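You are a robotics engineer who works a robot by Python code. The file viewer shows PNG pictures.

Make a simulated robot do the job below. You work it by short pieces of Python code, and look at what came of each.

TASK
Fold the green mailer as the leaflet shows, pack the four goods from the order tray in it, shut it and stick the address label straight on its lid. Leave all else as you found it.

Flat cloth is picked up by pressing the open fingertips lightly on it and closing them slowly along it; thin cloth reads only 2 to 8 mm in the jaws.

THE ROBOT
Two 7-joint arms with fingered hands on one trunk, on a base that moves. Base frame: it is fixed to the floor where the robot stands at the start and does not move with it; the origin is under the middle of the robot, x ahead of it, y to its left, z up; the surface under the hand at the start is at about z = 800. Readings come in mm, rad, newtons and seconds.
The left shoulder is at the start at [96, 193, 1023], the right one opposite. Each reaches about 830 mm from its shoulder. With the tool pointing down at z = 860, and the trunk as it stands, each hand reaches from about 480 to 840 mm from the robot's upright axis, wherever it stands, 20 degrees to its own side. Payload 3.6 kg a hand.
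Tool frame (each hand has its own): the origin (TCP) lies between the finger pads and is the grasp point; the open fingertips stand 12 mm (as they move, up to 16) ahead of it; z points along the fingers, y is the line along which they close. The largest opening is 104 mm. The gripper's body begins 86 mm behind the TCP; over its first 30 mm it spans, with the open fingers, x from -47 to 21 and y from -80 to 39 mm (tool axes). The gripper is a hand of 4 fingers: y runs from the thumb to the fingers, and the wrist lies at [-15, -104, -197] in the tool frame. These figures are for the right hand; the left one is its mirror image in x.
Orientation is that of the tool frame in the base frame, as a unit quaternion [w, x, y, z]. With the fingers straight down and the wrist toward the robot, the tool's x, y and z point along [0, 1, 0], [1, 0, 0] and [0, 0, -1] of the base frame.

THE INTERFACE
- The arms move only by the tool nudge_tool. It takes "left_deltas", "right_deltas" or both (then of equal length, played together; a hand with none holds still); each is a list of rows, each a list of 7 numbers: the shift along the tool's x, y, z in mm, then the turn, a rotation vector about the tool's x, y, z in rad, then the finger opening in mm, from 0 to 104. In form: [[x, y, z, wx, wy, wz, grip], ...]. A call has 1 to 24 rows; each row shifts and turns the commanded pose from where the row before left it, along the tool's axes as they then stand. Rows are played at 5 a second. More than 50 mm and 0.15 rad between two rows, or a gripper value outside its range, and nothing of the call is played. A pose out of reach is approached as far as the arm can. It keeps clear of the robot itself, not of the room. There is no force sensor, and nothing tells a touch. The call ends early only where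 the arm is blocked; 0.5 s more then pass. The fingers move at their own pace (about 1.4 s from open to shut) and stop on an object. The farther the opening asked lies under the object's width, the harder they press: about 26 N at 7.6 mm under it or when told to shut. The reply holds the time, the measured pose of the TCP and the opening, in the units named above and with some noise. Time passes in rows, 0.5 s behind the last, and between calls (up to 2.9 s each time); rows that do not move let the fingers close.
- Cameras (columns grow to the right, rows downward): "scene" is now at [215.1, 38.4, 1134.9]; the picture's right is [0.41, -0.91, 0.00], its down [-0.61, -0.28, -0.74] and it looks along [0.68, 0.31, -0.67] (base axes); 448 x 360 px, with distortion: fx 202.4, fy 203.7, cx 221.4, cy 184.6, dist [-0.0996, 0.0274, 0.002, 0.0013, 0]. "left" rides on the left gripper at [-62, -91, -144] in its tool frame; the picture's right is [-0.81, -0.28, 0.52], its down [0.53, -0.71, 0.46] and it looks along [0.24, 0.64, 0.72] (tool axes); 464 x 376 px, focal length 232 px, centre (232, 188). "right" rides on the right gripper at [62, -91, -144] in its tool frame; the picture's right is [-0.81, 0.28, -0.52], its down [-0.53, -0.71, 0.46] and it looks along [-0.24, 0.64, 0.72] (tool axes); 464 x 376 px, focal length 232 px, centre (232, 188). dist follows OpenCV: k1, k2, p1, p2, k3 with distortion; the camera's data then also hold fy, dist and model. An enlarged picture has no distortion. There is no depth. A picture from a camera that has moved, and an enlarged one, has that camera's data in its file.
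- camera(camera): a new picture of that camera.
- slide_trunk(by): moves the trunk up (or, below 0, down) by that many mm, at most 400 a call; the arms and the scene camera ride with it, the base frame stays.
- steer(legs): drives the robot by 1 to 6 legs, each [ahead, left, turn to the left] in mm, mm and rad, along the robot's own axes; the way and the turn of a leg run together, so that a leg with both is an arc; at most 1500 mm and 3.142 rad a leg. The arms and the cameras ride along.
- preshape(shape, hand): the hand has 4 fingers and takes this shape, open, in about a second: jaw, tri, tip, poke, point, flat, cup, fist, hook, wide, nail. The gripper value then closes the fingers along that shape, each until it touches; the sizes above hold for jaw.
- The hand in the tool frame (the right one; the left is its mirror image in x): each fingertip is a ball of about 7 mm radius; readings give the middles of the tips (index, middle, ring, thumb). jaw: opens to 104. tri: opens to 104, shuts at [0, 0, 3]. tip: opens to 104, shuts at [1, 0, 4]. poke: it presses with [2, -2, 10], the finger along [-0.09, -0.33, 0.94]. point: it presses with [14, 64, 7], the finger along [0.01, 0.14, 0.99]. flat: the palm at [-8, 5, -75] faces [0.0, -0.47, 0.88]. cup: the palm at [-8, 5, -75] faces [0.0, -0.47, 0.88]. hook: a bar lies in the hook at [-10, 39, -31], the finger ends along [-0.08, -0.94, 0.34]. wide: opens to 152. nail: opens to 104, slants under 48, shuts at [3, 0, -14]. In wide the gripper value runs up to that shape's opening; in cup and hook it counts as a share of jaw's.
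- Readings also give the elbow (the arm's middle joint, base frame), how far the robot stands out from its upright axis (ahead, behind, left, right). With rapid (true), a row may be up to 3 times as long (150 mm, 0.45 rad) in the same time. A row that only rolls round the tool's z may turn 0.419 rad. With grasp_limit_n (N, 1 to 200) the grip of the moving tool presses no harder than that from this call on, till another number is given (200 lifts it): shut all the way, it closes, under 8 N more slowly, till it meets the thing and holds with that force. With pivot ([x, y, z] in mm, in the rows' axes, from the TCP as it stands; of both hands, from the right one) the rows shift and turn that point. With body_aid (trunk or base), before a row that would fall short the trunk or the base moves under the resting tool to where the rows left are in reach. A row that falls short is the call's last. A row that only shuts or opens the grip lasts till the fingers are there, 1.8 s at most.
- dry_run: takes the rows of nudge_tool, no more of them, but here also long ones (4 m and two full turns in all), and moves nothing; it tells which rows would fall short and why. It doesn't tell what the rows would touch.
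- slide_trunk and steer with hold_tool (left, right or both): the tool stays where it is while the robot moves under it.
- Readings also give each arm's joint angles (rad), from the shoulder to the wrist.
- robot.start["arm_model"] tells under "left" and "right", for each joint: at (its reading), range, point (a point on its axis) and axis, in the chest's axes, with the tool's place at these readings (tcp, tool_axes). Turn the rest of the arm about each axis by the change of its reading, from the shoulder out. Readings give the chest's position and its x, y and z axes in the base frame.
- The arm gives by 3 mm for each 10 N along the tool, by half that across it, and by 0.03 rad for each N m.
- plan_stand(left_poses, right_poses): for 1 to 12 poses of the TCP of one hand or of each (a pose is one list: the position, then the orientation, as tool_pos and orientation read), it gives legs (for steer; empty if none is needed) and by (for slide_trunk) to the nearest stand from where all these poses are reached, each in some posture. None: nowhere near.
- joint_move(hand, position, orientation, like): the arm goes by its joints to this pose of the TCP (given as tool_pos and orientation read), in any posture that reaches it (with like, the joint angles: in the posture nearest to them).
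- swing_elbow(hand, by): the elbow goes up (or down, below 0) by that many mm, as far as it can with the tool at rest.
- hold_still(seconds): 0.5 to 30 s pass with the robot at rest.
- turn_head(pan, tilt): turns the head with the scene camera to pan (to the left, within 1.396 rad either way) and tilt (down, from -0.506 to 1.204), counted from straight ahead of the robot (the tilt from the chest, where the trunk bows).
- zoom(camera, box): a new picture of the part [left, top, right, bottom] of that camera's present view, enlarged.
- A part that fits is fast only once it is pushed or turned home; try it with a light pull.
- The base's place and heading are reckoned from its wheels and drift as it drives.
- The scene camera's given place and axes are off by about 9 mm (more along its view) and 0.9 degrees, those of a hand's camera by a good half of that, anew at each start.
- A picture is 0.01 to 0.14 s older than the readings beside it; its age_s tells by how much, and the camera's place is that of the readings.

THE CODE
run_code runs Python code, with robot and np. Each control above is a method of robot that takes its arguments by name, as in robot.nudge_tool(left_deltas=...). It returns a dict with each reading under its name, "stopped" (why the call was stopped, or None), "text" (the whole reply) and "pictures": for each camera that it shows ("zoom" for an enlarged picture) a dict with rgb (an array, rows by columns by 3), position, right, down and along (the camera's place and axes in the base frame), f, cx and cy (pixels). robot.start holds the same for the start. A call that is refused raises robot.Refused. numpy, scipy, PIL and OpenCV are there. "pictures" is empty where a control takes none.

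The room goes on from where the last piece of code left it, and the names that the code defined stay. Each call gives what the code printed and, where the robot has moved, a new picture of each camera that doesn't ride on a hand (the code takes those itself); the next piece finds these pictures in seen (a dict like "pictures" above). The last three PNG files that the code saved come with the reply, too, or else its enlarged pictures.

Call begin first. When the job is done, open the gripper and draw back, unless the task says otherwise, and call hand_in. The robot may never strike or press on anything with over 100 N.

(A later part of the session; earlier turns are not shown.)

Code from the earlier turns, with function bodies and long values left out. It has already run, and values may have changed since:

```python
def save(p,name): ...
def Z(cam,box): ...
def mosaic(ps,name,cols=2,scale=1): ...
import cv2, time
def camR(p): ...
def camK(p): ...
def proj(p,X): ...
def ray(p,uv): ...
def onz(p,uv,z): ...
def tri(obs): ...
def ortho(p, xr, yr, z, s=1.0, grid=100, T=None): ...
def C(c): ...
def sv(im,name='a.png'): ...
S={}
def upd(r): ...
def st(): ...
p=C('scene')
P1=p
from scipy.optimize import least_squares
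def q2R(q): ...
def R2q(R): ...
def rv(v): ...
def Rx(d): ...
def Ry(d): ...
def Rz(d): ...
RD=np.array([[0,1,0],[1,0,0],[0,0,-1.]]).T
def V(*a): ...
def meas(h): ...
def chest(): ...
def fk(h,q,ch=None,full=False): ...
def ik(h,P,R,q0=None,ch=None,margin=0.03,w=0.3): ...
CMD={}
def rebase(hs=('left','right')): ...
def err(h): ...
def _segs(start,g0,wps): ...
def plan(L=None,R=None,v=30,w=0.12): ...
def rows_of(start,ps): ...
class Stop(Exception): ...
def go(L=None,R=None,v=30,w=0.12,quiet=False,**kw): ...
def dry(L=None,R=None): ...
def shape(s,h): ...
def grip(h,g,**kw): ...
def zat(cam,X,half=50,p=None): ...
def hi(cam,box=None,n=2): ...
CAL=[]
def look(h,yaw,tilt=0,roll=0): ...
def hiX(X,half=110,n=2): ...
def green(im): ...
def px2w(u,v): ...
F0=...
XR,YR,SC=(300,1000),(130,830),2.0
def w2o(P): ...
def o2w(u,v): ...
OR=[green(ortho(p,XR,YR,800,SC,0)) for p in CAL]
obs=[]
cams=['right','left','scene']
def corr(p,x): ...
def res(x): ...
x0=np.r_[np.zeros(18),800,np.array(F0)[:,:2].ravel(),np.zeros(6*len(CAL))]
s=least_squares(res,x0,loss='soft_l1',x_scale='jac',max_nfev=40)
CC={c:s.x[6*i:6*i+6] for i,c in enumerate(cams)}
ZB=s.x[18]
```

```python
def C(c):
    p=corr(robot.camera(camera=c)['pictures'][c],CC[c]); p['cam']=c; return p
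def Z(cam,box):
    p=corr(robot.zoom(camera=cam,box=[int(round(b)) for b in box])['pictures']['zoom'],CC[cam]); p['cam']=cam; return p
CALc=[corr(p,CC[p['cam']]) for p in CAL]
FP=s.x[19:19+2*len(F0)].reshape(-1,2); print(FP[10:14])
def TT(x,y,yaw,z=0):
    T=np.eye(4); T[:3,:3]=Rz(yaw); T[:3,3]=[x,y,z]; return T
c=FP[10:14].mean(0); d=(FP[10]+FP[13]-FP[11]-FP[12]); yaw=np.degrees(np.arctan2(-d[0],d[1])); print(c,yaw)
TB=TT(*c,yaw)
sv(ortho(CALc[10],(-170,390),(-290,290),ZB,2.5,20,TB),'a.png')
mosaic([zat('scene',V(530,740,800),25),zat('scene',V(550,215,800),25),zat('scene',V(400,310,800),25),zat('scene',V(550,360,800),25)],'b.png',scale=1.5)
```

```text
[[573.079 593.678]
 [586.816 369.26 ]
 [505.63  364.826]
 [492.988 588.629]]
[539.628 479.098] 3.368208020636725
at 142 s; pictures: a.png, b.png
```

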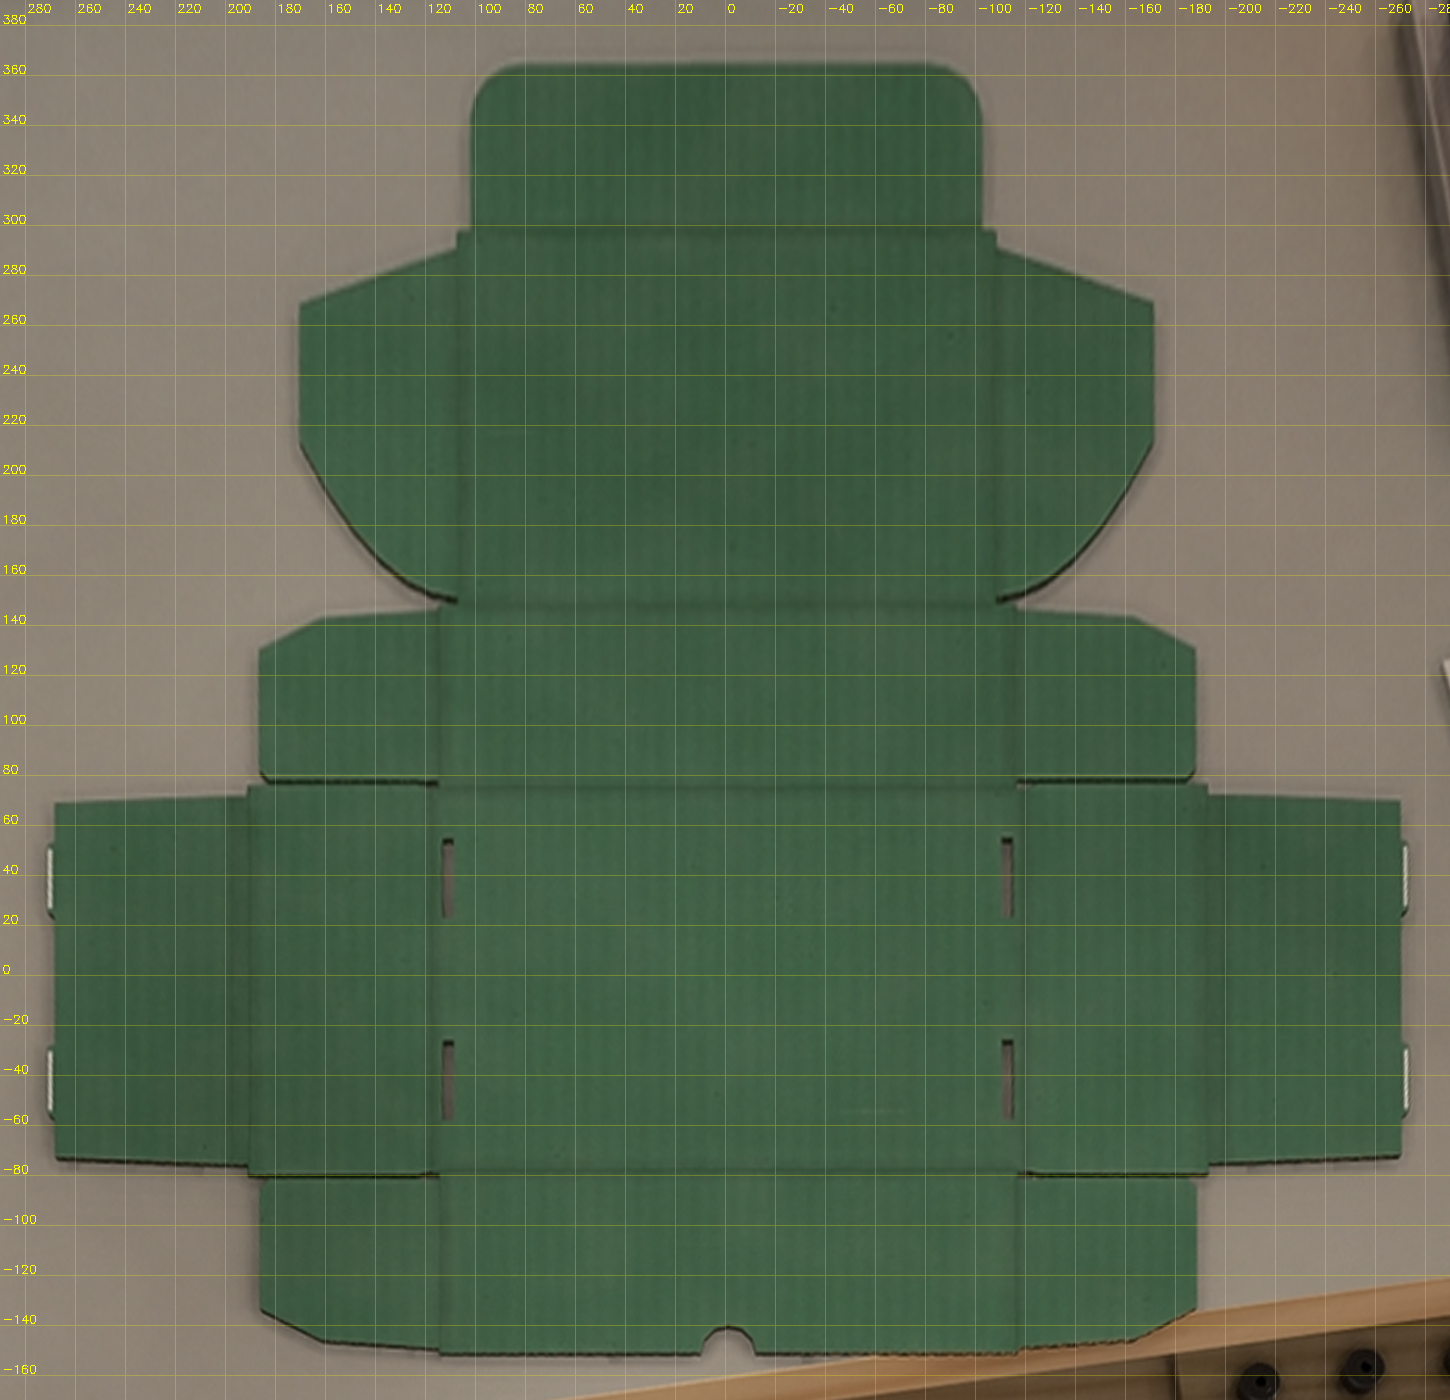

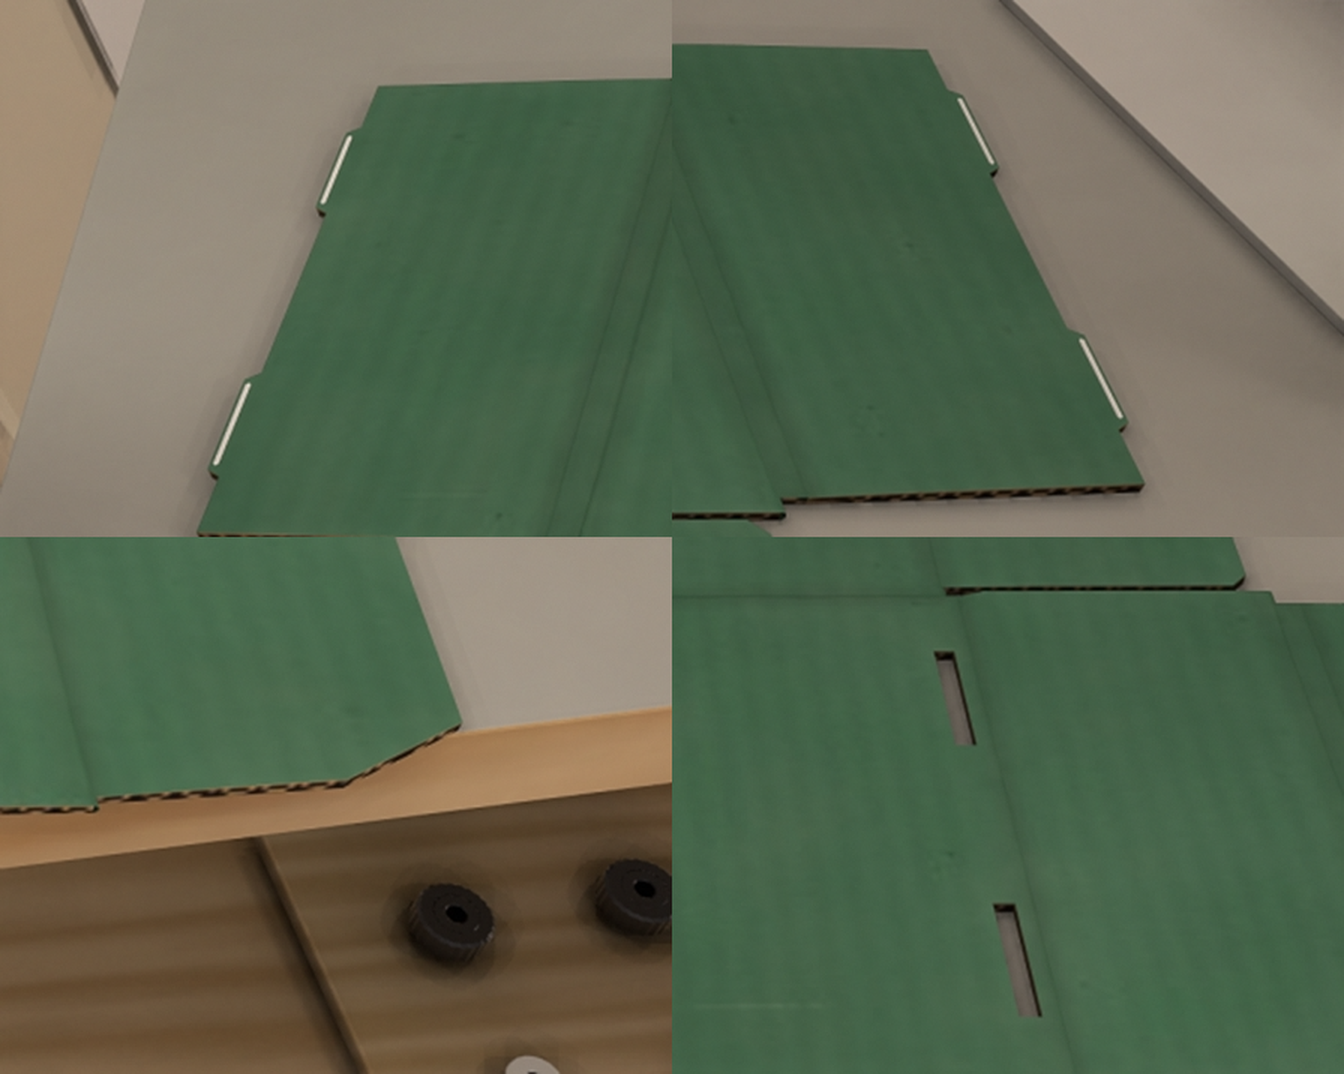

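```python
c0=TB[:3,:3]@V(-1.5,-0.8,0)+TB[:3,3]; BOX={'x':c0[0],'y':c0[1],'yaw':yaw}
def mir(pl,s): return [(x,y*s) for x,y in pl]
PAN={'base':(None,None,None,[(-76.5,-118.5),(76.5,-118.5),(76.5,118.5),(-76.5,118.5)]),
 'front':('base',(-76.5,0),(-1,0),[(-76.5,-115),(-150,-115),(-150,-11),(-139,0),(-150,11),(-150,115),(-76.5,115)]),
 'back':('base',(76.5,0),(1,0),[(76.5,-115),(149.5,-115),(149.5,115),(76.5,115)]),
 'lid':('back',(149.5,0),(1,0),[(149.5,-107),(298.5,-107),(298.5,107),(149.5,107)]),
 'tuck':('lid',(298.5,0),(1,0),[(298.5,-102),(345,-102),(360,-96),(366,-82),(366,82),(360,96),(345,102),(298.5,102)])}
for n_,s_ in(('L',1),('R',-1)):
    PAN['fe'+n_]=('front',(0,114.5*s_),(0,s_),mir([(-79.5,114.5),(-79.5,187),(-132,187),(-145,162),(-148,114.5)],s_))
    PAN['be'+n_]=('back',(0,114.5*s_),(0,s_),mir([(79.5,114.5),(79.5,187),(132,187),(145,162),(148,114.5)],s_))
    PAN['out'+n_]=('base',(0,118.5*s_),(0,s_),mir([(-77.5,118.5),(-77.5,191),(77.5,191),(77.5,118.5)],s_))
    PAN['sp'+n_]=('out'+n_,(0,191*s_),(0,s_),mir([(-73.5,191),(-73.5,197.5),(73.5,197.5),(73.5,191)],s_))
    PAN['in'+n_]=('sp'+n_,(0,197.5*s_),(0,s_),mir([(-73.5,197.5),(-71,269),(-55,269),(-54,272),(-26,272),(-25,269),(25,269),(26,272),(54,272),(55,269),(71,269),(73.5,197.5)],s_))
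    PAN['dust'+n_]=('lid',(0,106.5*s_),(0,s_),mir([(152,106.5),(157,125),(170,142),(190,157),(215,171),(270,171),(292,106.5)],s_))
ANG={k:0. for k in PAN}
def TBX(b=None):
    b=b or BOX; return TT(b['x'],b['y'],b['yaw'],ZB)
def panT(n,A=None,b=None):
    A={**ANG,**(A or {})}
    par,h,d,_=PAN[n]
    if par is None: return TBX(b)
    ax=np.cross([d[0],d[1],0],[0,0,1.]); R=rv(ax*np.radians(A[n])); c=V(h[0],h[1],0); T=np.eye(4); T[:3,:3]=R; T[:3,3]=c-R@c
    return panT(par,A,b)@T
def pp(n,x,y,z=0,A=None,b=None): return (panT(n,A,b)@V(x,y,z,1))[:3]
def B(x,y,z=0): return pp('base',x,y,z)
def BR(yaw=0,tilt=0,roll=0): return look(0,yaw+BOX['yaw'],tilt,roll)
def poly(n,A=None,b=None):
    T=panT(n,A,b); return np.array([(T@V(x,y,0,1))[:3] for x,y in PAN[n][3]])
def over(p,A=None,b=None,names=None,sc=1.0,col=(255,255,0)):
    im=cv2.resize(np.ascontiguousarray(p['rgb']).astype(np.uint8),None,fx=sc,fy=sc,interpolation=cv2.INTER_CUBIC); ov=im.copy()
    for n in names or PAN:
        P=poly(n,A,b); P=np.vstack([np.linspace(P[i],P[(i+1)%len(P)],4) for i in range(len(P))]); uv=(proj(p,P)+0.5)*sc-0.5
        if np.isnan(uv).any(): continue
        cv2.polylines(ov,[np.round(np.clip(uv,-1e4,1e4)*8).astype(np.int32)],True,col,1,cv2.LINE_AA,3)
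    return cv2.addWeighted(im,0.5,ov,0.5,0)
sv(over(CALc[13],sc=1.3),'b.png')
go(R=[(V(400,250,980),look(0,30,10)),(V(430,470,980),look(0,90,0,30))],v=40)
shape('nail','right'); ps=[]
for g in(48,35,20,8):
    grip('right',g); print(g,S['right_fingertips']); ps.append(zat('scene',meas('right')[0]+V(0,0,20),37))
mosaic(ps,'a.png',scale=1.4)
```

```text
right [428.5 469.  979.4] err [-1.5 -1.  -0.6] [0.  0.1 0.1] w 0.0
48 [[0.9, 31.8, -12.9], [-8.8, -4.6, -46.4], [-25.0, -7.2, -55.0], [1.4, -32.3, -14.1]]
35 [[2.4, 23.7, -13.6], [-8.8, -4.6, -46.4], [-25.0, -7.2, -55.0], [1.0, -24.8, -14.7]]
20 [[3.2, 16.3, -13.5], [-8.8, -4.6, -46.4], [-25.0, -7.2, -55.0], [2.6, -17.9, -14.5]]
8 [[4.5, 6.6, -16.1], [-8.7, -4.0, -49.5], [-24.8, -6.9, -57.2], [2.3, -8.7, -16.7]]
at 159 s; pictures: scene, b.png, a.png
```

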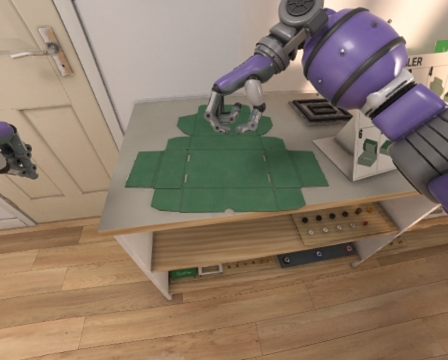

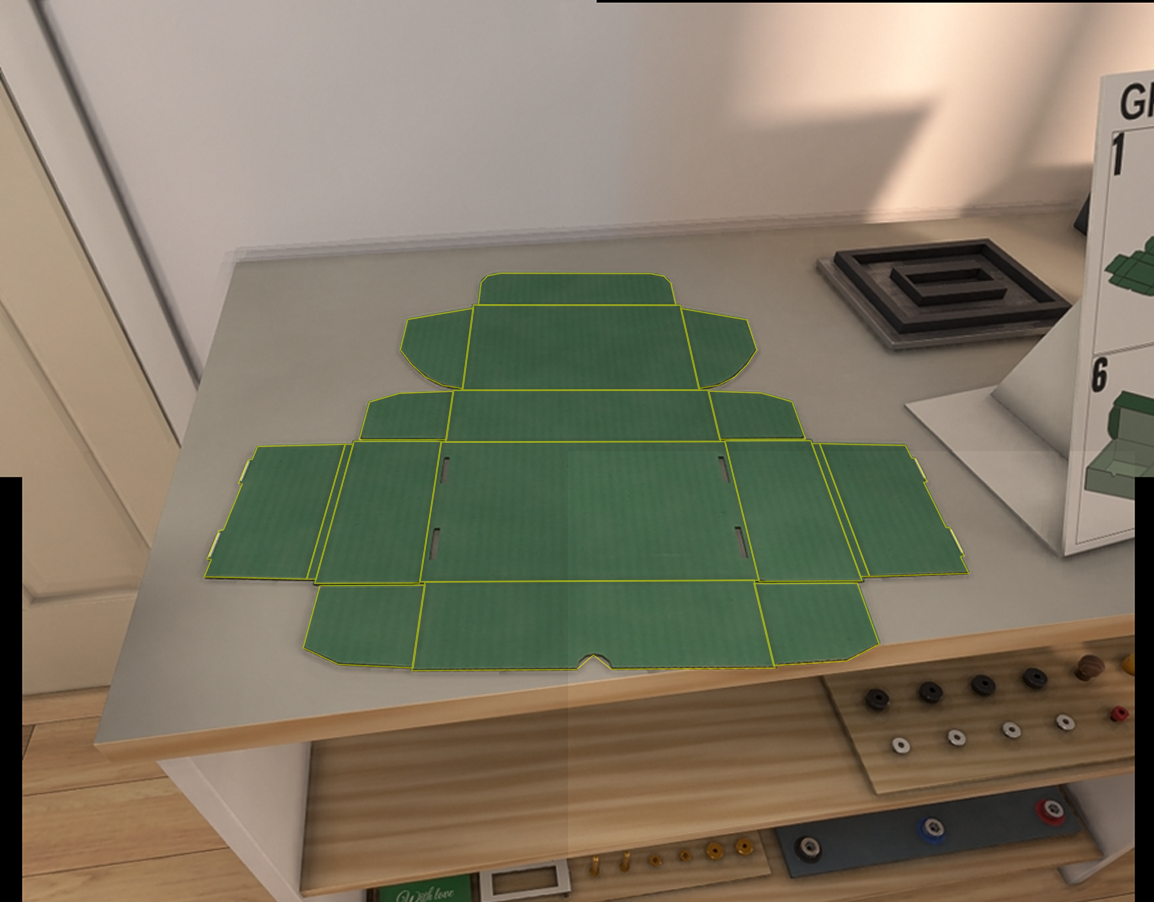

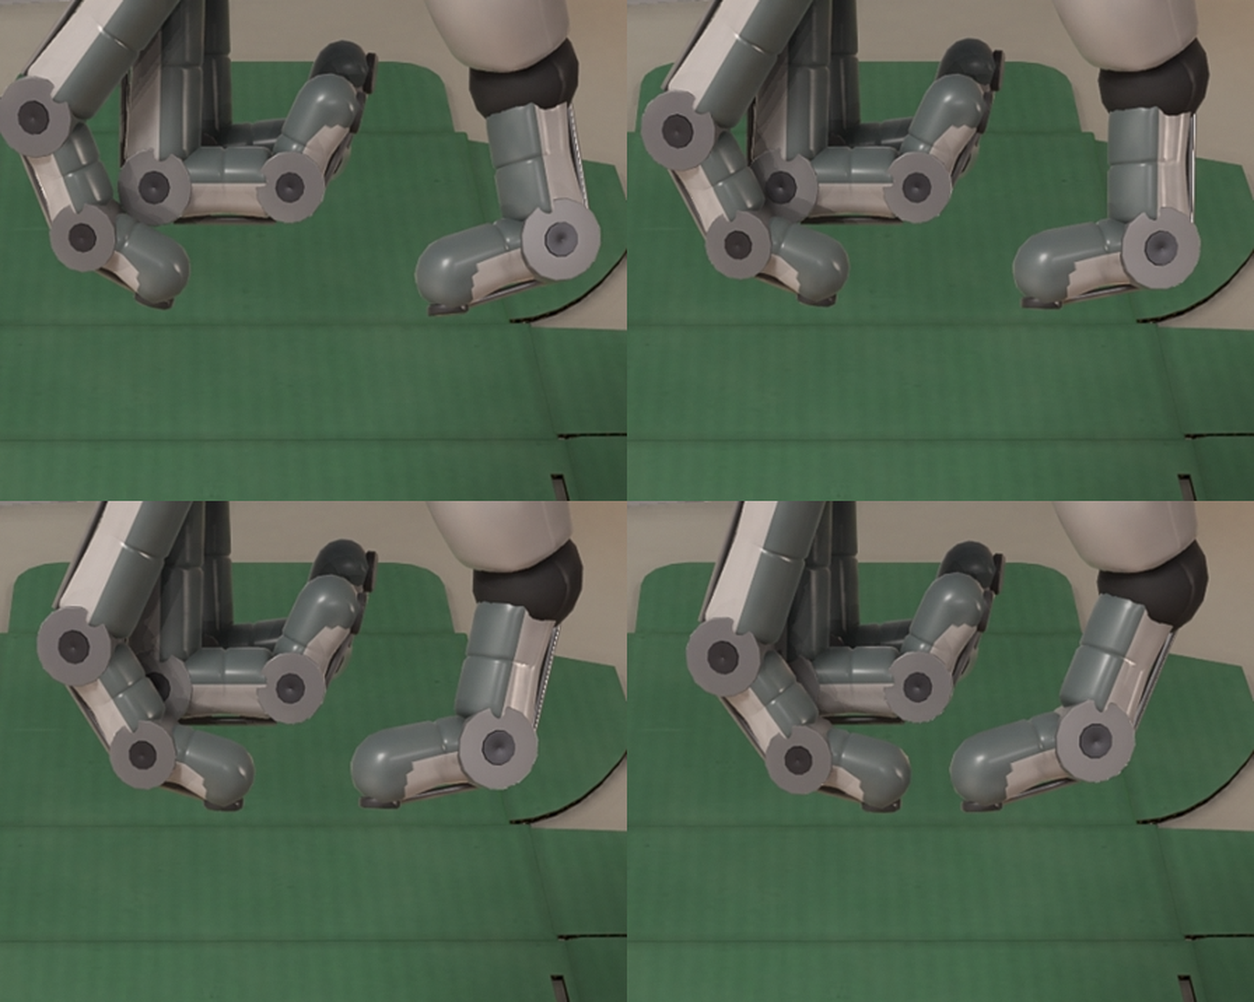

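```python
def tips(h):
    p,R=meas(h); return np.array(S[h+'_fingertips'])@R.T+p
def mv(h,*wps,**kw): return go(**{('L' if h=='left' else 'R'):list(wps)},**kw)
def rel(h,d,**kw): return mv(h,(CMD[h][0]+np.array(d,float),),**kw)
def probe(h,d,n,fi=(0,3)):
    for i in range(n):
        rel(h,d,quiet=True); e=err(h); print(CMD[h][0].round(1),'err',e[0].round(1),e[1].round(1),'tips',[S[h+'_fingertips'][j] for j in fi],'z',tips(h)[list(fi),2].round(1))
shape('jaw','right'); grip('right',60)
mv('right',(B(20,-50,80),BR(80)),(B(20,-50,18),))
probe('right',(0,0,-1.5),7,(0,1,3))
```

```text
right [559.9 429.2 818.1] err [-1.2 -0.3 -1.4] [0.  0.1 0.2] w 59.3
[561.1 429.5 818. ] err [-2.   0.1 -1.4] [-0.1  0.1  0.1] tips [[5.6, 37.3, 4.2], [-10.7, 37.4, 3.4], [-0.4, -38.1, 3.2]] z [812.3 813.1 813.5]
[561.1 429.5 816.5] err [-1.3 -0.8 -0.8] [-0.1  0.1  0.1] tips [[5.6, 37.3, 4.2], [-10.7, 37.4, 3.4], [-0.4, -38.1, 3.2]] z [811.4 812.2 812.6]
[561.1 429.5 815. ] err [-1.3 -0.6  0.2] [0.  0.1 0.2] tips [[5.6, 37.3, 4.2], [-10.7, 37.4, 3.4], [-0.4, -38.1, 3.2]] z [811.  811.8 812. ]
[561.1 429.5 813.5] err [-0.9  0.3  1. ] [ 0.2 -0.   0.2] tips [[6.2, 36.1, 4.3], [-10.7, 37.4, 3.4], [-0.4, -38.1, 3.2]] z [810.3 811.2 811.1]
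[561.1 429.5 812. ] err [-0.7  0.4  2.5] [ 0.3 -0.   0.2] tips [[6.2, 36.3, 4.0], [-10.7, 37.4, 3.4], [-0.4, -38.1, 3.2]] z [810.7 811.3 811.1]
[561.1 429.5 810.5] err [-0.7  0.1  3.9] [ 0.2 -0.1  0.1] tips [[6.2, 36.3, 4.0], [-10.7, 37.4, 3.4], [-0.4, -38.1, 3.2]] z [810.5 811.2 811. ]
[561.1 429.5 809. ] err [-0.6  0.   5.5] [ 0.3 -0.   0.2] tips [[6.2, 36.3, 4.0], [-10.7, 37.4, 3.4], [-0.4, -38.1, 3.2]] z [810.7 811.3 811.1]
at 172 s; pictures: scene
```

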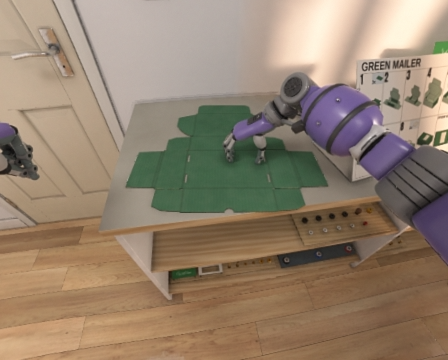

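```python
rel('right',(0,0,2.5))
shape('nail','left'); grip('left',50); print(S['left_fingertips'])
def tcp_for(h,i,X,R): return np.array(X,float)-R@np.array(S[h+'_fingertips'][i])
Rl=BR(0,6)
P=tcp_for('left',3,B(-163,90,14),Rl); print(P,ik('left',P,Rl))
dry(L=[(P+V(0,80,80),Rl),(P,Rl)])
```

```text
right [560.6 430.2 815.1] err [-0.5  0.7  3.6] [0.  0.1 0.2] w 55.2
[[-0.9, 31.6, -11.2], [8.1, -2.7, -46.8], [25.0, -7.3, -54.6], [-1.1, -32.8, -13.5]]
[404.08  561.577 805.46 ] (array([ 1.095,  0.477, -0.807,  2.213,  0.143, -1.715,  0.93 ]), 0.0015367978047579227)
every row is in reach
left fingertips at the last pose, as now bent (base frame): [[435.0, 563.0, 819.0], [396.0, 570.0, 850.0], [390.0, 586.0, 858.0], [371.0, 559.0, 814.0]]
at 178 s; pictures: scene
```

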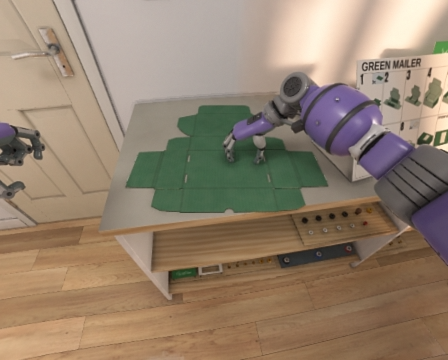

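```python
mv('left',(P+V(0,100,90),Rl),(P+V(0,0,40),),(P,))
probe('left',(0,0,-1.5),5)
def peek(X,cams=('scene',),half=25,name='a.png',scale=1.4):
    ps=[zat(c,X,half if c=='scene' else half*1.6) for c in cams]; mosaic(ps,name,cols=min(3,len(ps)),scale=scale); return ps
peek(tips('left')[3],('scene','left'));
```

```text
left [403.7 561.7 803.1] err [-0.4  0.1 -2.4] [0.2 0.6 0.2] w 50.0
[404.1 561.6 804. ] err [-0.5  0.5 -1.1] [0.2 0.6 0.2] tips [[-0.9, 31.6, -11.2], [-1.0, -32.9, -14.0]] z [817.  813.7]
[404.1 561.6 802.5] err [-1.9 -0.4 -1.4] [0.2 0.6 0.2] tips [[-0.9, 31.6, -11.2], [-1.0, -32.9, -14.0]] z [815.2 811.9]
[404.1 561.6 801. ] err [-1.9  0.6 -2.1] [0.2 0.4 0.1] tips [[-0.9, 31.6, -11.2], [-1.0, -32.9, -14.0]] z [813.1 809.6]
[404.1 561.6 799.5] err [-1.7 -0.3 -2.3] [0.2 0.4 0.1] tips [[-0.9, 31.6, -11.2], [-1.0, -32.9, -14.0]] z [811.4 807.9]
[404.1 561.6 798. ] err [-1.5  1.   0.3] [0.2 0.4 0.2] tips [[-0.9, 31.6, -11.2], [-1.4, -32.8, -13.7]] z [812.5 808.7]
at 183 s; pictures: scene, a.png
```

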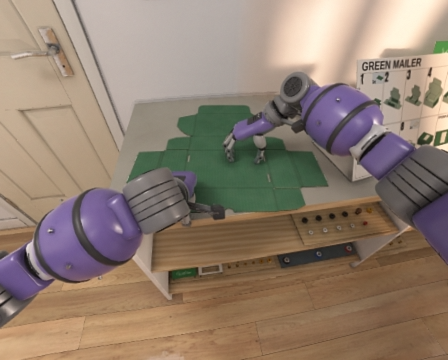

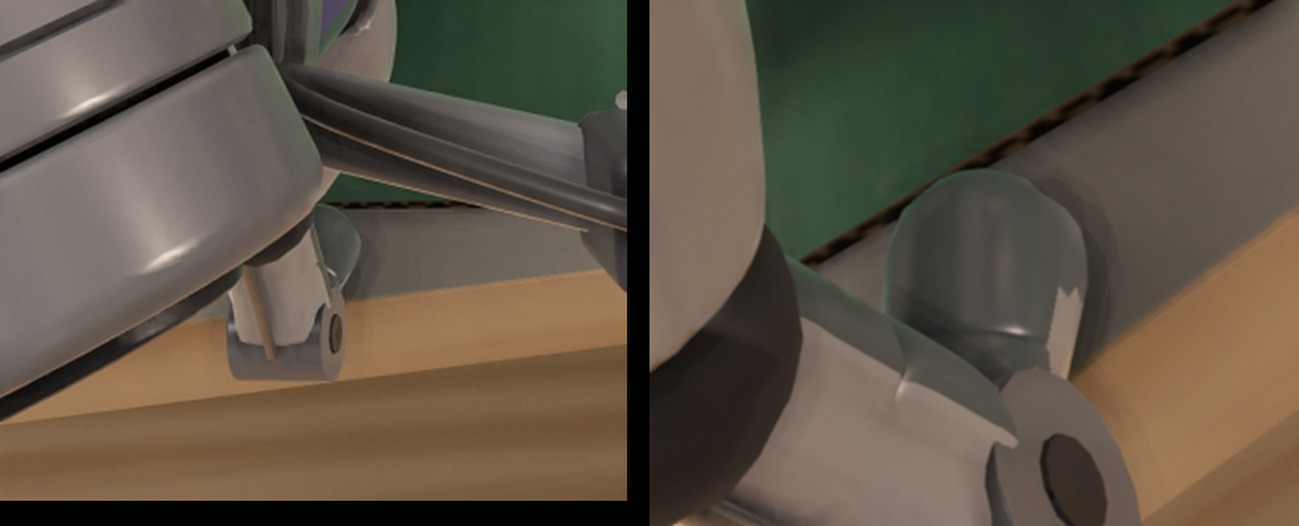

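```python
rel('left',(0,0,-0.5),quiet=True)
fw=TBX()[:3,0]
probe('left',fw*2.5,6)
peek(tips('left')[3]+V(10,-10,-8),('scene','left','right'),scale=1.0);
```

```text
[406.6 561.7 797.5] err [-1.1 -0.1 -0.1] [0.2 0.6 0.2] tips [[-0.9, 31.6, -11.2], [0.5, -33.4, -13.2]] z [811.5 807.4]
[409.1 561.9 797.5] err [-2.4  0.4  1. ] [0.2 0.7 0.1] tips [[-0.9, 31.6, -11.2], [-1.0, -33.4, -12.8]] z [812.6 808.2]
[411.6 562.  797.5] err [-2.2  0.9  0.7] [0.2 0.7 0.1] tips [[-0.9, 31.6, -11.2], [-1.2, -32.8, -13.7]] z [812.3 808.8]
[414.1 562.2 797.5] err [-1.8 -0.8  0.3] [0.2 0.7 0.1] tips [[-0.9, 31.6, -11.2], [-1.2, -32.8, -13.7]] z [811.9 808.4]
[416.6 562.3 797.5] err [-1.9  0.3  1.3] [0.2 0.7 0.1] tips [[-0.9, 31.6, -11.2], [0.6, -34.4, -12.4]] z [812.9 808. ]
[419.1 562.5 797.5] err [-3.6 -0.4  1.5] [0.2 0.7 0.1] tips [[-0.9, 31.6, -11.2], [-0.2, -33.6, -12.5]] z [813.1 808.4]
at 188 s; pictures: scene, a.png
```

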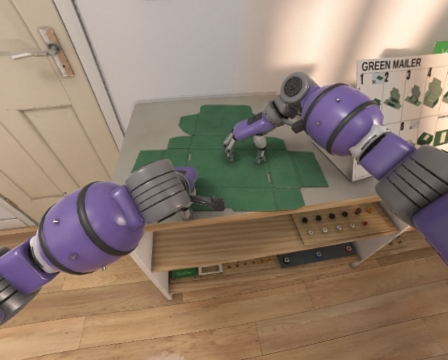

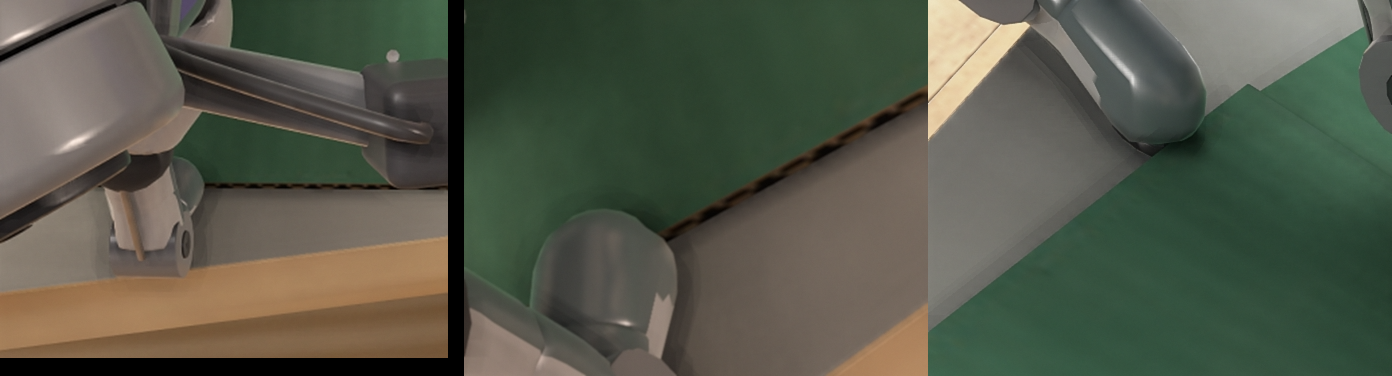

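```python
X0=tips('left')[3]+V(10,-10,-8)
mv('left',(CMD['left'][0]+V(0,0,6),),(CMD['left'][0]+V(0,0,14)+fw*0.5,),v=2)
peek(X0,('scene','left','right'),scale=1.0);
```

```text
left [418.8 562.7 809.2] err [-0.8  0.2 -2.3] [0.2 0.4 0.1] w 50.3
at 190 s; pictures: scene, a.png
```

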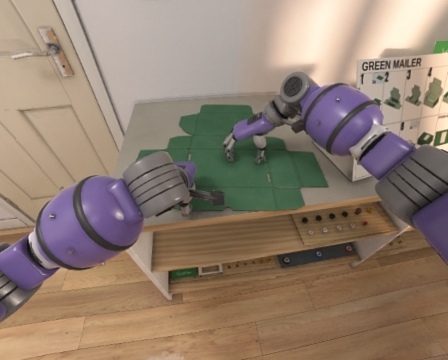

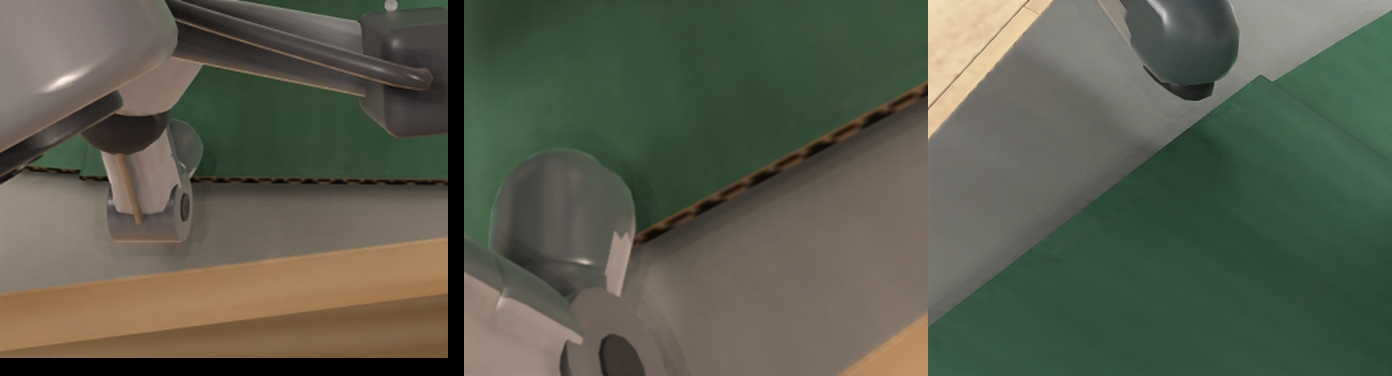

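```python
rel('right',(0,0,-1.5),quiet=True)
Pn=CMD['left'][0].copy()
mv('left',(Pn-fw*12,),(Pn-fw*12+V(0,0,-13.5),),v=6)
probe('left',fw*3,5)
peek(X0,('scene','left','right'),scale=1.0);
```

```text
left [407.4 560.2 798.3] err [-0.2 -1.6  0.3] [0.1 0.2 0. ] w 50.4
[410.6 562.  798. ] err [-1.5 -0.8  0.4] [0.2 0.6 0.2] tips [[-0.9, 31.6, -11.2], [-0.3, -32.4, -12.7]] z [812.5 808. ]
[413.6 562.1 798. ] err [-2.3  1.  -0.1] [0.1 0.7 0.2] tips [[-0.9, 31.6, -11.2], [-1.0, -32.7, -13.1]] z [812.  807.9]
[416.6 562.3 798. ] err [-1.9  1.7 -0.1] [0.1 0.7 0.2] tips [[-0.9, 31.6, -11.2], [0.3, -33.2, -13.2]] z [812.  807.9]
[419.6 562.5 798. ] err [-3.   0.3 -0.8] [0.  0.6 0. ] tips [[-0.9, 31.6, -11.2], [0.3, -33.2, -13.2]] z [811.3 807.2]
[422.5 562.7 798. ] err [-3.3 -0.6  1.3] [0.1 0.7 0. ] tips [[-0.9, 31.6, -11.2], [-0.4, -34.4, -13.3]] z [813.4 809.3]
at 194 s; pictures: scene, a.png
```

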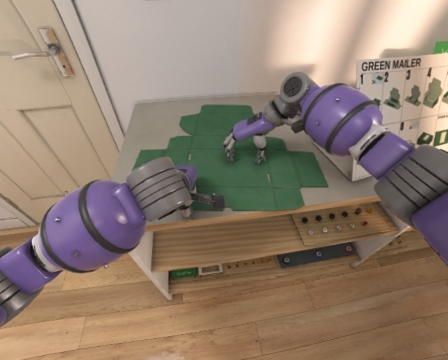

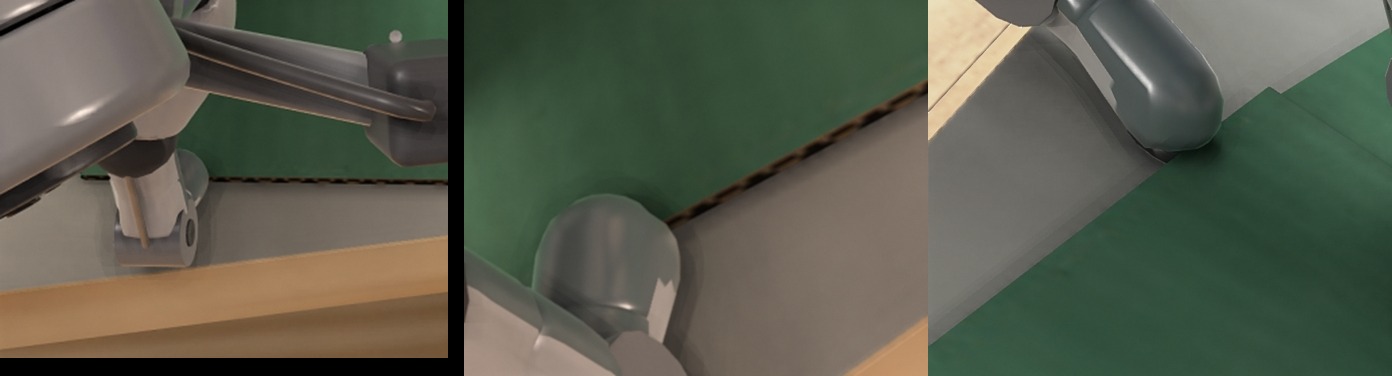

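```python
Pn=CMD['left'][0].copy()
wp=[(Pn+fw*(73.5*(1-np.cos(np.radians(a)))+min(a,6)/6*2.0)+V(0,0,73.5*np.sin(np.radians(a))),) for a in np.arange(2,26,2)]
mv('left',*wp)
peek(X0+V(0,0,15),('scene','left','right'),scale=1.0,half=40);
```

```text
left [431.1 563.6 827.3] err [ 0.2  0.4 -0.6] [0.1 0.5 0.2] w 50.1
at 197 s; pictures: scene, a.png
```

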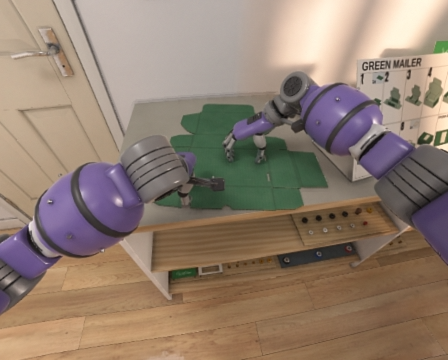

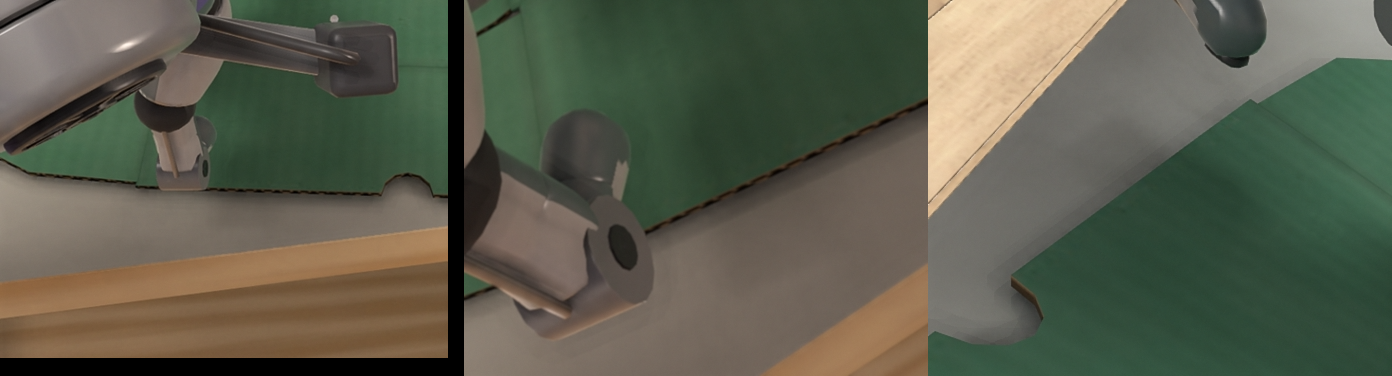

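```python
from scipy.ndimage import map_coordinates, gaussian_filter
def edge_pts(step=8):
    out=[]
    for n,(par,h,d,pl) in PAN.items():
        for i in range(len(pl)):
            a=np.array(pl[i],float); b=np.array(pl[(i+1)%len(pl)],float); L=np.linalg.norm(b-a)
            if L<12: continue
            # hinge edge?
            hinge=None
            for m,(p2,h2,d2,_) in PAN.items():
                if p2 is None or (m!=n and p2!=n): continue
                if abs((a-h2)@d2)<1.2 and abs((b-h2)@d2)<1.2: hinge=m
            if hinge==n: continue
            for t in (np.arange(int(L/step))+0.5)/int(L/step): out.append((n,a+(b-a)*t,(b-a)/L,hinge))
    return out
EP=edge_pts()
from matplotlib.path import Path as MPath
PP_={n:MPath(np.array(v[3]+v[3][:1],float)) for n,v in PAN.items()}
EPn=np.array([e[0] for e in EP]); EPx=np.array([[*e[1],0,1] for e in EP]); EPd=np.array([[*e[2],0,0] for e in EP])
def world_pts(A,b):
    X=np.zeros((len(EP),3)); D=X.copy(); Ts={}
    for n in PAN:
        T=Ts[n]=panT(n,A,b); m=EPn==n; X[m]=(EPx[m]@T.T)[:,:3]; D[m]=(EPd[m]@T.T)[:,:3]
    return X,D,Ts
def visible(p,X,Ts):
    vis=np.ones(len(X),bool)
    for n,T in Ts.items():
        Ti=np.linalg.inv(T); c=(Ti@np.r_[p['position'],1])[:3]; x=X@Ti[:3,:3].T+Ti[:3,3]
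        cr=(x[:,2]*c[2]<0)&(np.abs(x[:,2])>1.5); t=c[2]/(c[2]-x[:,2]+1e-9); q=c+(x-c)*t[:,None]
        vis&=~(cr&PP_[n].contains_points(q[:,:2]))
    return vis
def fit(ps,free=(),pose=True,wins=(14,9,5,3),apply=True,verbose=True):
    A=dict(ANG); b=dict(BOX); keys=(['x','y','yaw'] if pose else [])+list(free)
    ch=[]
    for p in ps:
        im=p['rgb']; g=gaussian_filter(green(im),1.0); I=gaussian_filter(np.log(im.astype(np.float32).sum(-1)+30),1.0); ch.append((g,I))
    def unpack(x):
        A2=dict(A); b2=dict(b)
        for k,v_ in zip(keys,x): (b2 if k in b2 else A2)[k]=v_
        return A2,b2
    x=np.array([b[k] if k in b else A[k] for k in keys],float); x0=x.copy()
    for wmm in wins:
        A2,b2=unpack(x); X,D,Ts=world_pts(A2,b2); M=[]
        hg=np.array([e[3] is None or abs(A2[e[3]])>35 for e in EP])
        for p,(g,I) in zip(ps,ch):
            uv=proj(p,X); t=proj(p,X+D)-uv; H,W=g.shape
            ok=visible(p,X,Ts)&hg&np.isfinite(uv).all(1)&(uv[:,0]>5)&(uv[:,1]>5)&(uv[:,0]<W-5)&(uv[:,1]<H-5)
            idx=np.where(ok)[0]
            if not len(idx): M.append(None); continue
            t=t[idx]/np.linalg.norm(t[idx],axis=1)[:,None]; nn=np.c_[-t[:,1],t[:,0]]; sc=p['f']/np.linalg.norm(X[idx]-p['position'],axis=1)
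            ss=np.linspace(-1,1,61)[None,:]*np.maximum(wmm*sc,3)[:,None]
            def smp(im,off):
                return np.mean([map_coordinates(im,[uv[idx,1,None]+nn[:,1,None]*(ss+off)+t[:,1,None]*o,uv[idx,0,None]+nn[:,0,None]*(ss+off)+t[:,0,None]*o],order=1,mode='nearest') for o in(-3,0,3)],0)
            g1,g2=smp(g,-1.5),smp(g,1.5); e=(np.abs(g1-g2)*0.5+np.abs(smp(I,-1.5)-smp(I,1.5))*0.8)*(np.maximum(g1,g2)>0.55)
            e2=e*np.exp(-0.5*np.linspace(-1,1,61)**2); j=e2.argmax(1); k=np.arange(len(idx)); good=(e[k,j]>0.06)&(j>0)&(j<60)
            M.append((idx[good],(uv[idx]+nn*ss[k,j][:,None])[good],nn[good],sc[good]))
        def f(x):
            X=world_pts(*unpack(x))[0]
            return np.concatenate([((proj(p,X[m[0]])-m[1])*m[2]).sum(1)/m[3] for p,m in zip(ps,M) if m is not None]+[(x-x0)*0.02])
        s_=least_squares(f,x,loss='cauchy',f_scale=max(0.7,wmm/5),max_nfev=15); x=s_.x
    A2,b2=unpack(x)
    if verbose: print({k:round(float(v_),1) for k,v_ in zip(keys,x)},'n',len(s_.fun),'med',np.median(np.abs(s_.fun)).round(2))
    if apply: ANG.update(A2); BOX.update(b2)
    return A2,b2
mv('left',(V(380,720,920),look(0,-30,10)),v=30)
def scn(half=110,z=30,x=40): return hiX(B(x,0,z),half)
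p=scn(130); BOX['yaw']-=2; fit([p],['front'],wins=(20,14,9,5,3)); sv(over(p,sc=1.3))
```

```text
Traceback (most recent call last):
  File "code23", line 17, in <module>
    from matplotlib.path import Path as MPath
ModuleNotFoundError: No module named 'matplotlib'
at 197 s; pictures: none, as the robot has not moved
```

```python
def inpoly(pl,q):
    pl=np.array(pl,float); a=pl; b=np.roll(pl,-1,0); x=q[:,0,None]; y=q[:,1,None]
    return ((((a[:,1]>y)!=(b[:,1]>y))&(x<(b[:,0]-a[:,0])*(y-a[:,1])/(b[:,1]-a[:,1]+1e-12)+a[:,0])).sum(1)%2)==1
EPn=np.array([e[0] for e in EP]); EPx=np.array([[*e[1],0,1] for e in EP]); EPd=np.array([[*e[2],0,0] for e in EP]); EPm={n:EPn==n for n in PAN}
def allT(A=None,b=None):
    A={**ANG,**(A or {})}; Ts={}
    for n,(par,h,d,_) in PAN.items():
        if par is None: Ts[n]=TBX(b); continue
        R=cv2.Rodrigues(V(d[1],-d[0],0)*np.radians(A[n]))[0]; c=V(h[0],h[1],0); T=np.eye(4); T[:3,:3]=R; T[:3,3]=c-R@c; Ts[n]=Ts[par]@T
    return Ts
def world_pts(A,b):
    X=np.zeros((len(EP),3)); D=X.copy(); Ts=allT(A,b)
    for n,T in Ts.items():
        m=EPm[n]; X[m]=(EPx[m]@T.T)[:,:3]; D[m]=(EPd[m]@T.T)[:,:3]
    return X,D,Ts
def visible(p,X,Ts):
    vis=np.ones(len(X),bool)
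    for n,T in Ts.items():
        Ti=np.linalg.inv(T); c=(Ti@np.r_[p['position'],1])[:3]; x=X@Ti[:3,:3].T+Ti[:3,3]
        cr=(x[:,2]*c[2]<0)&(np.abs(x[:,2])>1.5); t=c[2]/(c[2]-x[:,2]+1e-9); q=c+(x-c)*t[:,None]
        vis&=~(cr&inpoly(PAN[n][3],q[:,:2]))
    return vis
def fit(ps,free=(),pose=True,wins=(14,9,5,3),apply=True,verbose=True):
    A=dict(ANG); b=dict(BOX); keys=(['x','y','yaw'] if pose else [])+list(free)
    ch=[]
    for p in ps:
        im=p['rgb']; g=gaussian_filter(green(im),1.0); I=gaussian_filter(np.log(im.astype(np.float32).sum(-1)+30),1.0); ch.append((g,I))
    def unpack(x):
        A2=dict(A); b2=dict(b)
        for k,v_ in zip(keys,x): (b2 if k in b2 else A2)[k]=float(v_)
        return A2,b2
    x=np.array([b[k] if k in b else A[k] for k in keys],float); x0=x.copy()
    for wmm in wins:
        A2,b2=unpack(x); X,D,Ts=world_pts(A2,b2); M=[]
        hg=np.array([e[3] is None or abs(A2[e[3]])>35 for e in EP])
        for p,(g,I) in zip(ps,ch):
            uv=proj(p,X); t=proj(p,X+D)-uv; H,W=g.shape
            ok=visible(p,X,Ts)&hg&np.isfinite(uv).all(1)&(uv[:,0]>5)&(uv[:,1]>5)&(uv[:,0]<W-5)&(uv[:,1]<H-5)
            idx=np.where(ok)[0]
            if not len(idx): M.append(None); continue
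            t=t[idx]/np.linalg.norm(t[idx],axis=1)[:,None]; nn=np.c_[-t[:,1],t[:,0]]; sc=p['f']/np.linalg.norm(X[idx]-p['position'],axis=1)
            ss=np.linspace(-1,1,61)[None,:]*np.maximum(wmm*sc,3)[:,None]
            def smp(im,off):
                return np.mean([map_coordinates(im,[uv[idx,1,None]+nn[:,1,None]*(ss+off)+t[:,1,None]*o,uv[idx,0,None]+nn[:,0,None]*(ss+off)+t[:,0,None]*o],order=1,mode='nearest') for o in(-3,0,3)],0)
            g1,g2=smp(g,-1.5),smp(g,1.5); e=(np.abs(g1-g2)*0.5+np.abs(smp(I,-1.5)-smp(I,1.5))*0.8)*(np.maximum(g1,g2)>0.55)
            e2=e*np.exp(-0.5*np.linspace(-1,1,61)**2); j=e2.argmax(1); k=np.arange(len(idx)); good=(e[k,j]>0.06)&(j>0)&(j<60)
            M.append((idx[good],(uv[idx]+nn*ss[k,j][:,None])[good],nn[good],sc[good]) if good.any() else None)
        def f(x):
            X=world_pts(*unpack(x))[0]
            return np.concatenate([np.nan_to_num(((proj(p,X[m[0]])-m[1])*m[2]).sum(1)/m[3]) for p,m in zip(ps,M) if m is not None]+[(x-x0)*0.02])
        s_=least_squares(f,x,loss='cauchy',f_scale=max(0.7,wmm/5),max_nfev=15); x=s_.x
    A2,b2=unpack(x)
    if verbose: print({k:round(float(v_),1) for k,v_ in zip(keys,x)},'n',len(s_.fun),'med',np.median(np.abs(s_.fun)).round(2))
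    if apply: ANG.update(A2); BOX.update(b2)
    return A2,b2
mv('left',(V(380,720,920),look(0,-30,10)),v=30)
def scn(half=110,z=30,x=40): return hiX(B(x,0,z),half)
p=scn(130); BOX['yaw']-=2; fit([p],['front'],wins=(20,14,9,5,3)); sv(over(p,sc=1.3))
```

```text
left [378.3 720.7 917.3] err [-1.7  0.7 -2.7] [ 0.   0.1 -0. ] w 50.1
{'x': 545.5, 'y': 477.6, 'yaw': 0.9, 'front': 2.1} n 285 med 0.49
at 199 s; pictures: scene, a.png
```

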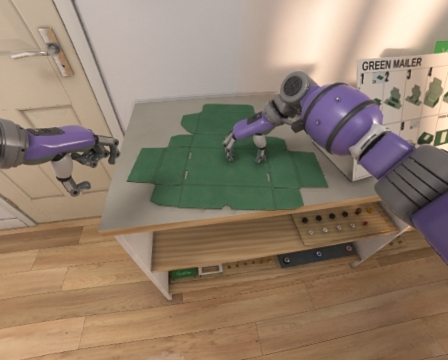

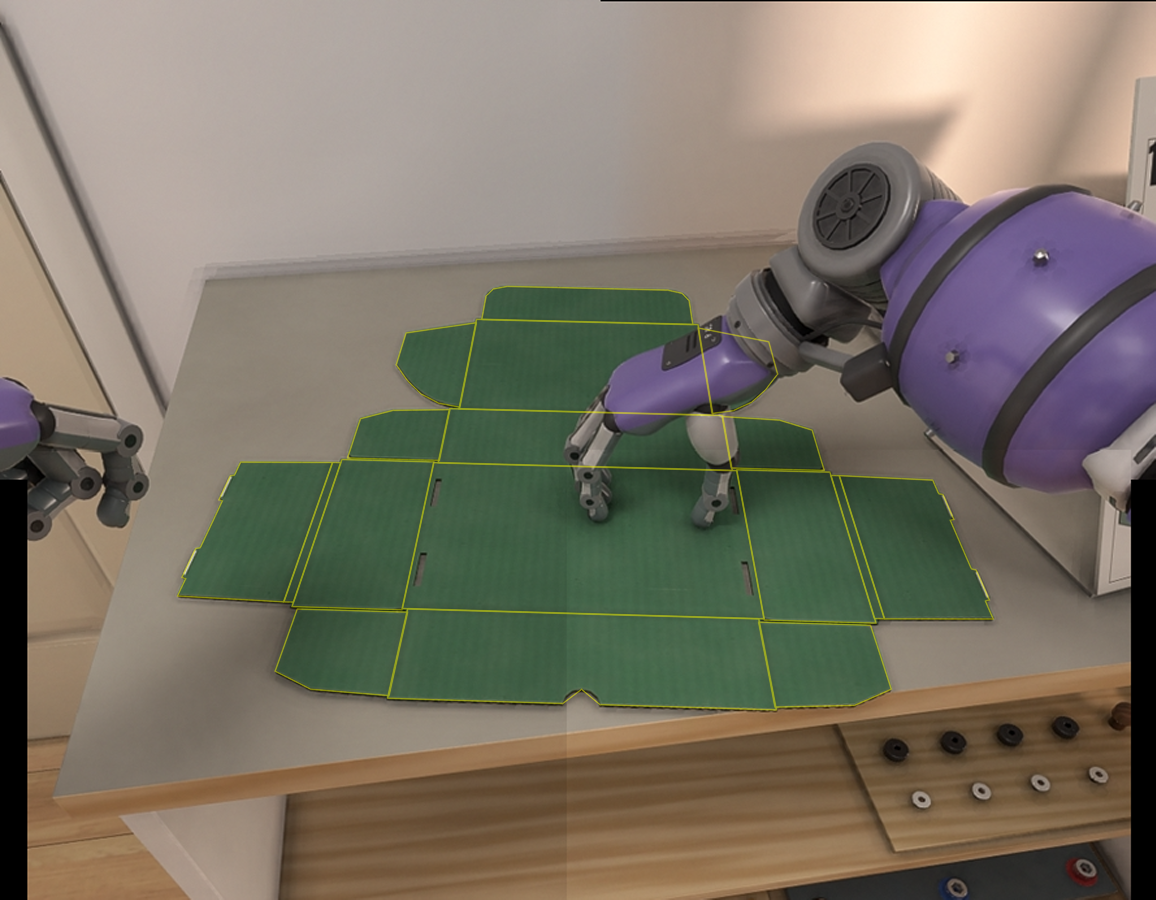

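```python
sv(ortho(corr(P1,CC['scene']),(250,1150),(-350,950),800,1.1,50),'a.png')
sv(ortho(CALc[13],(250,1100),(50,950),800,1.2,50),'b.png')
```

```text
at 199 s; pictures: a.png, b.png
```

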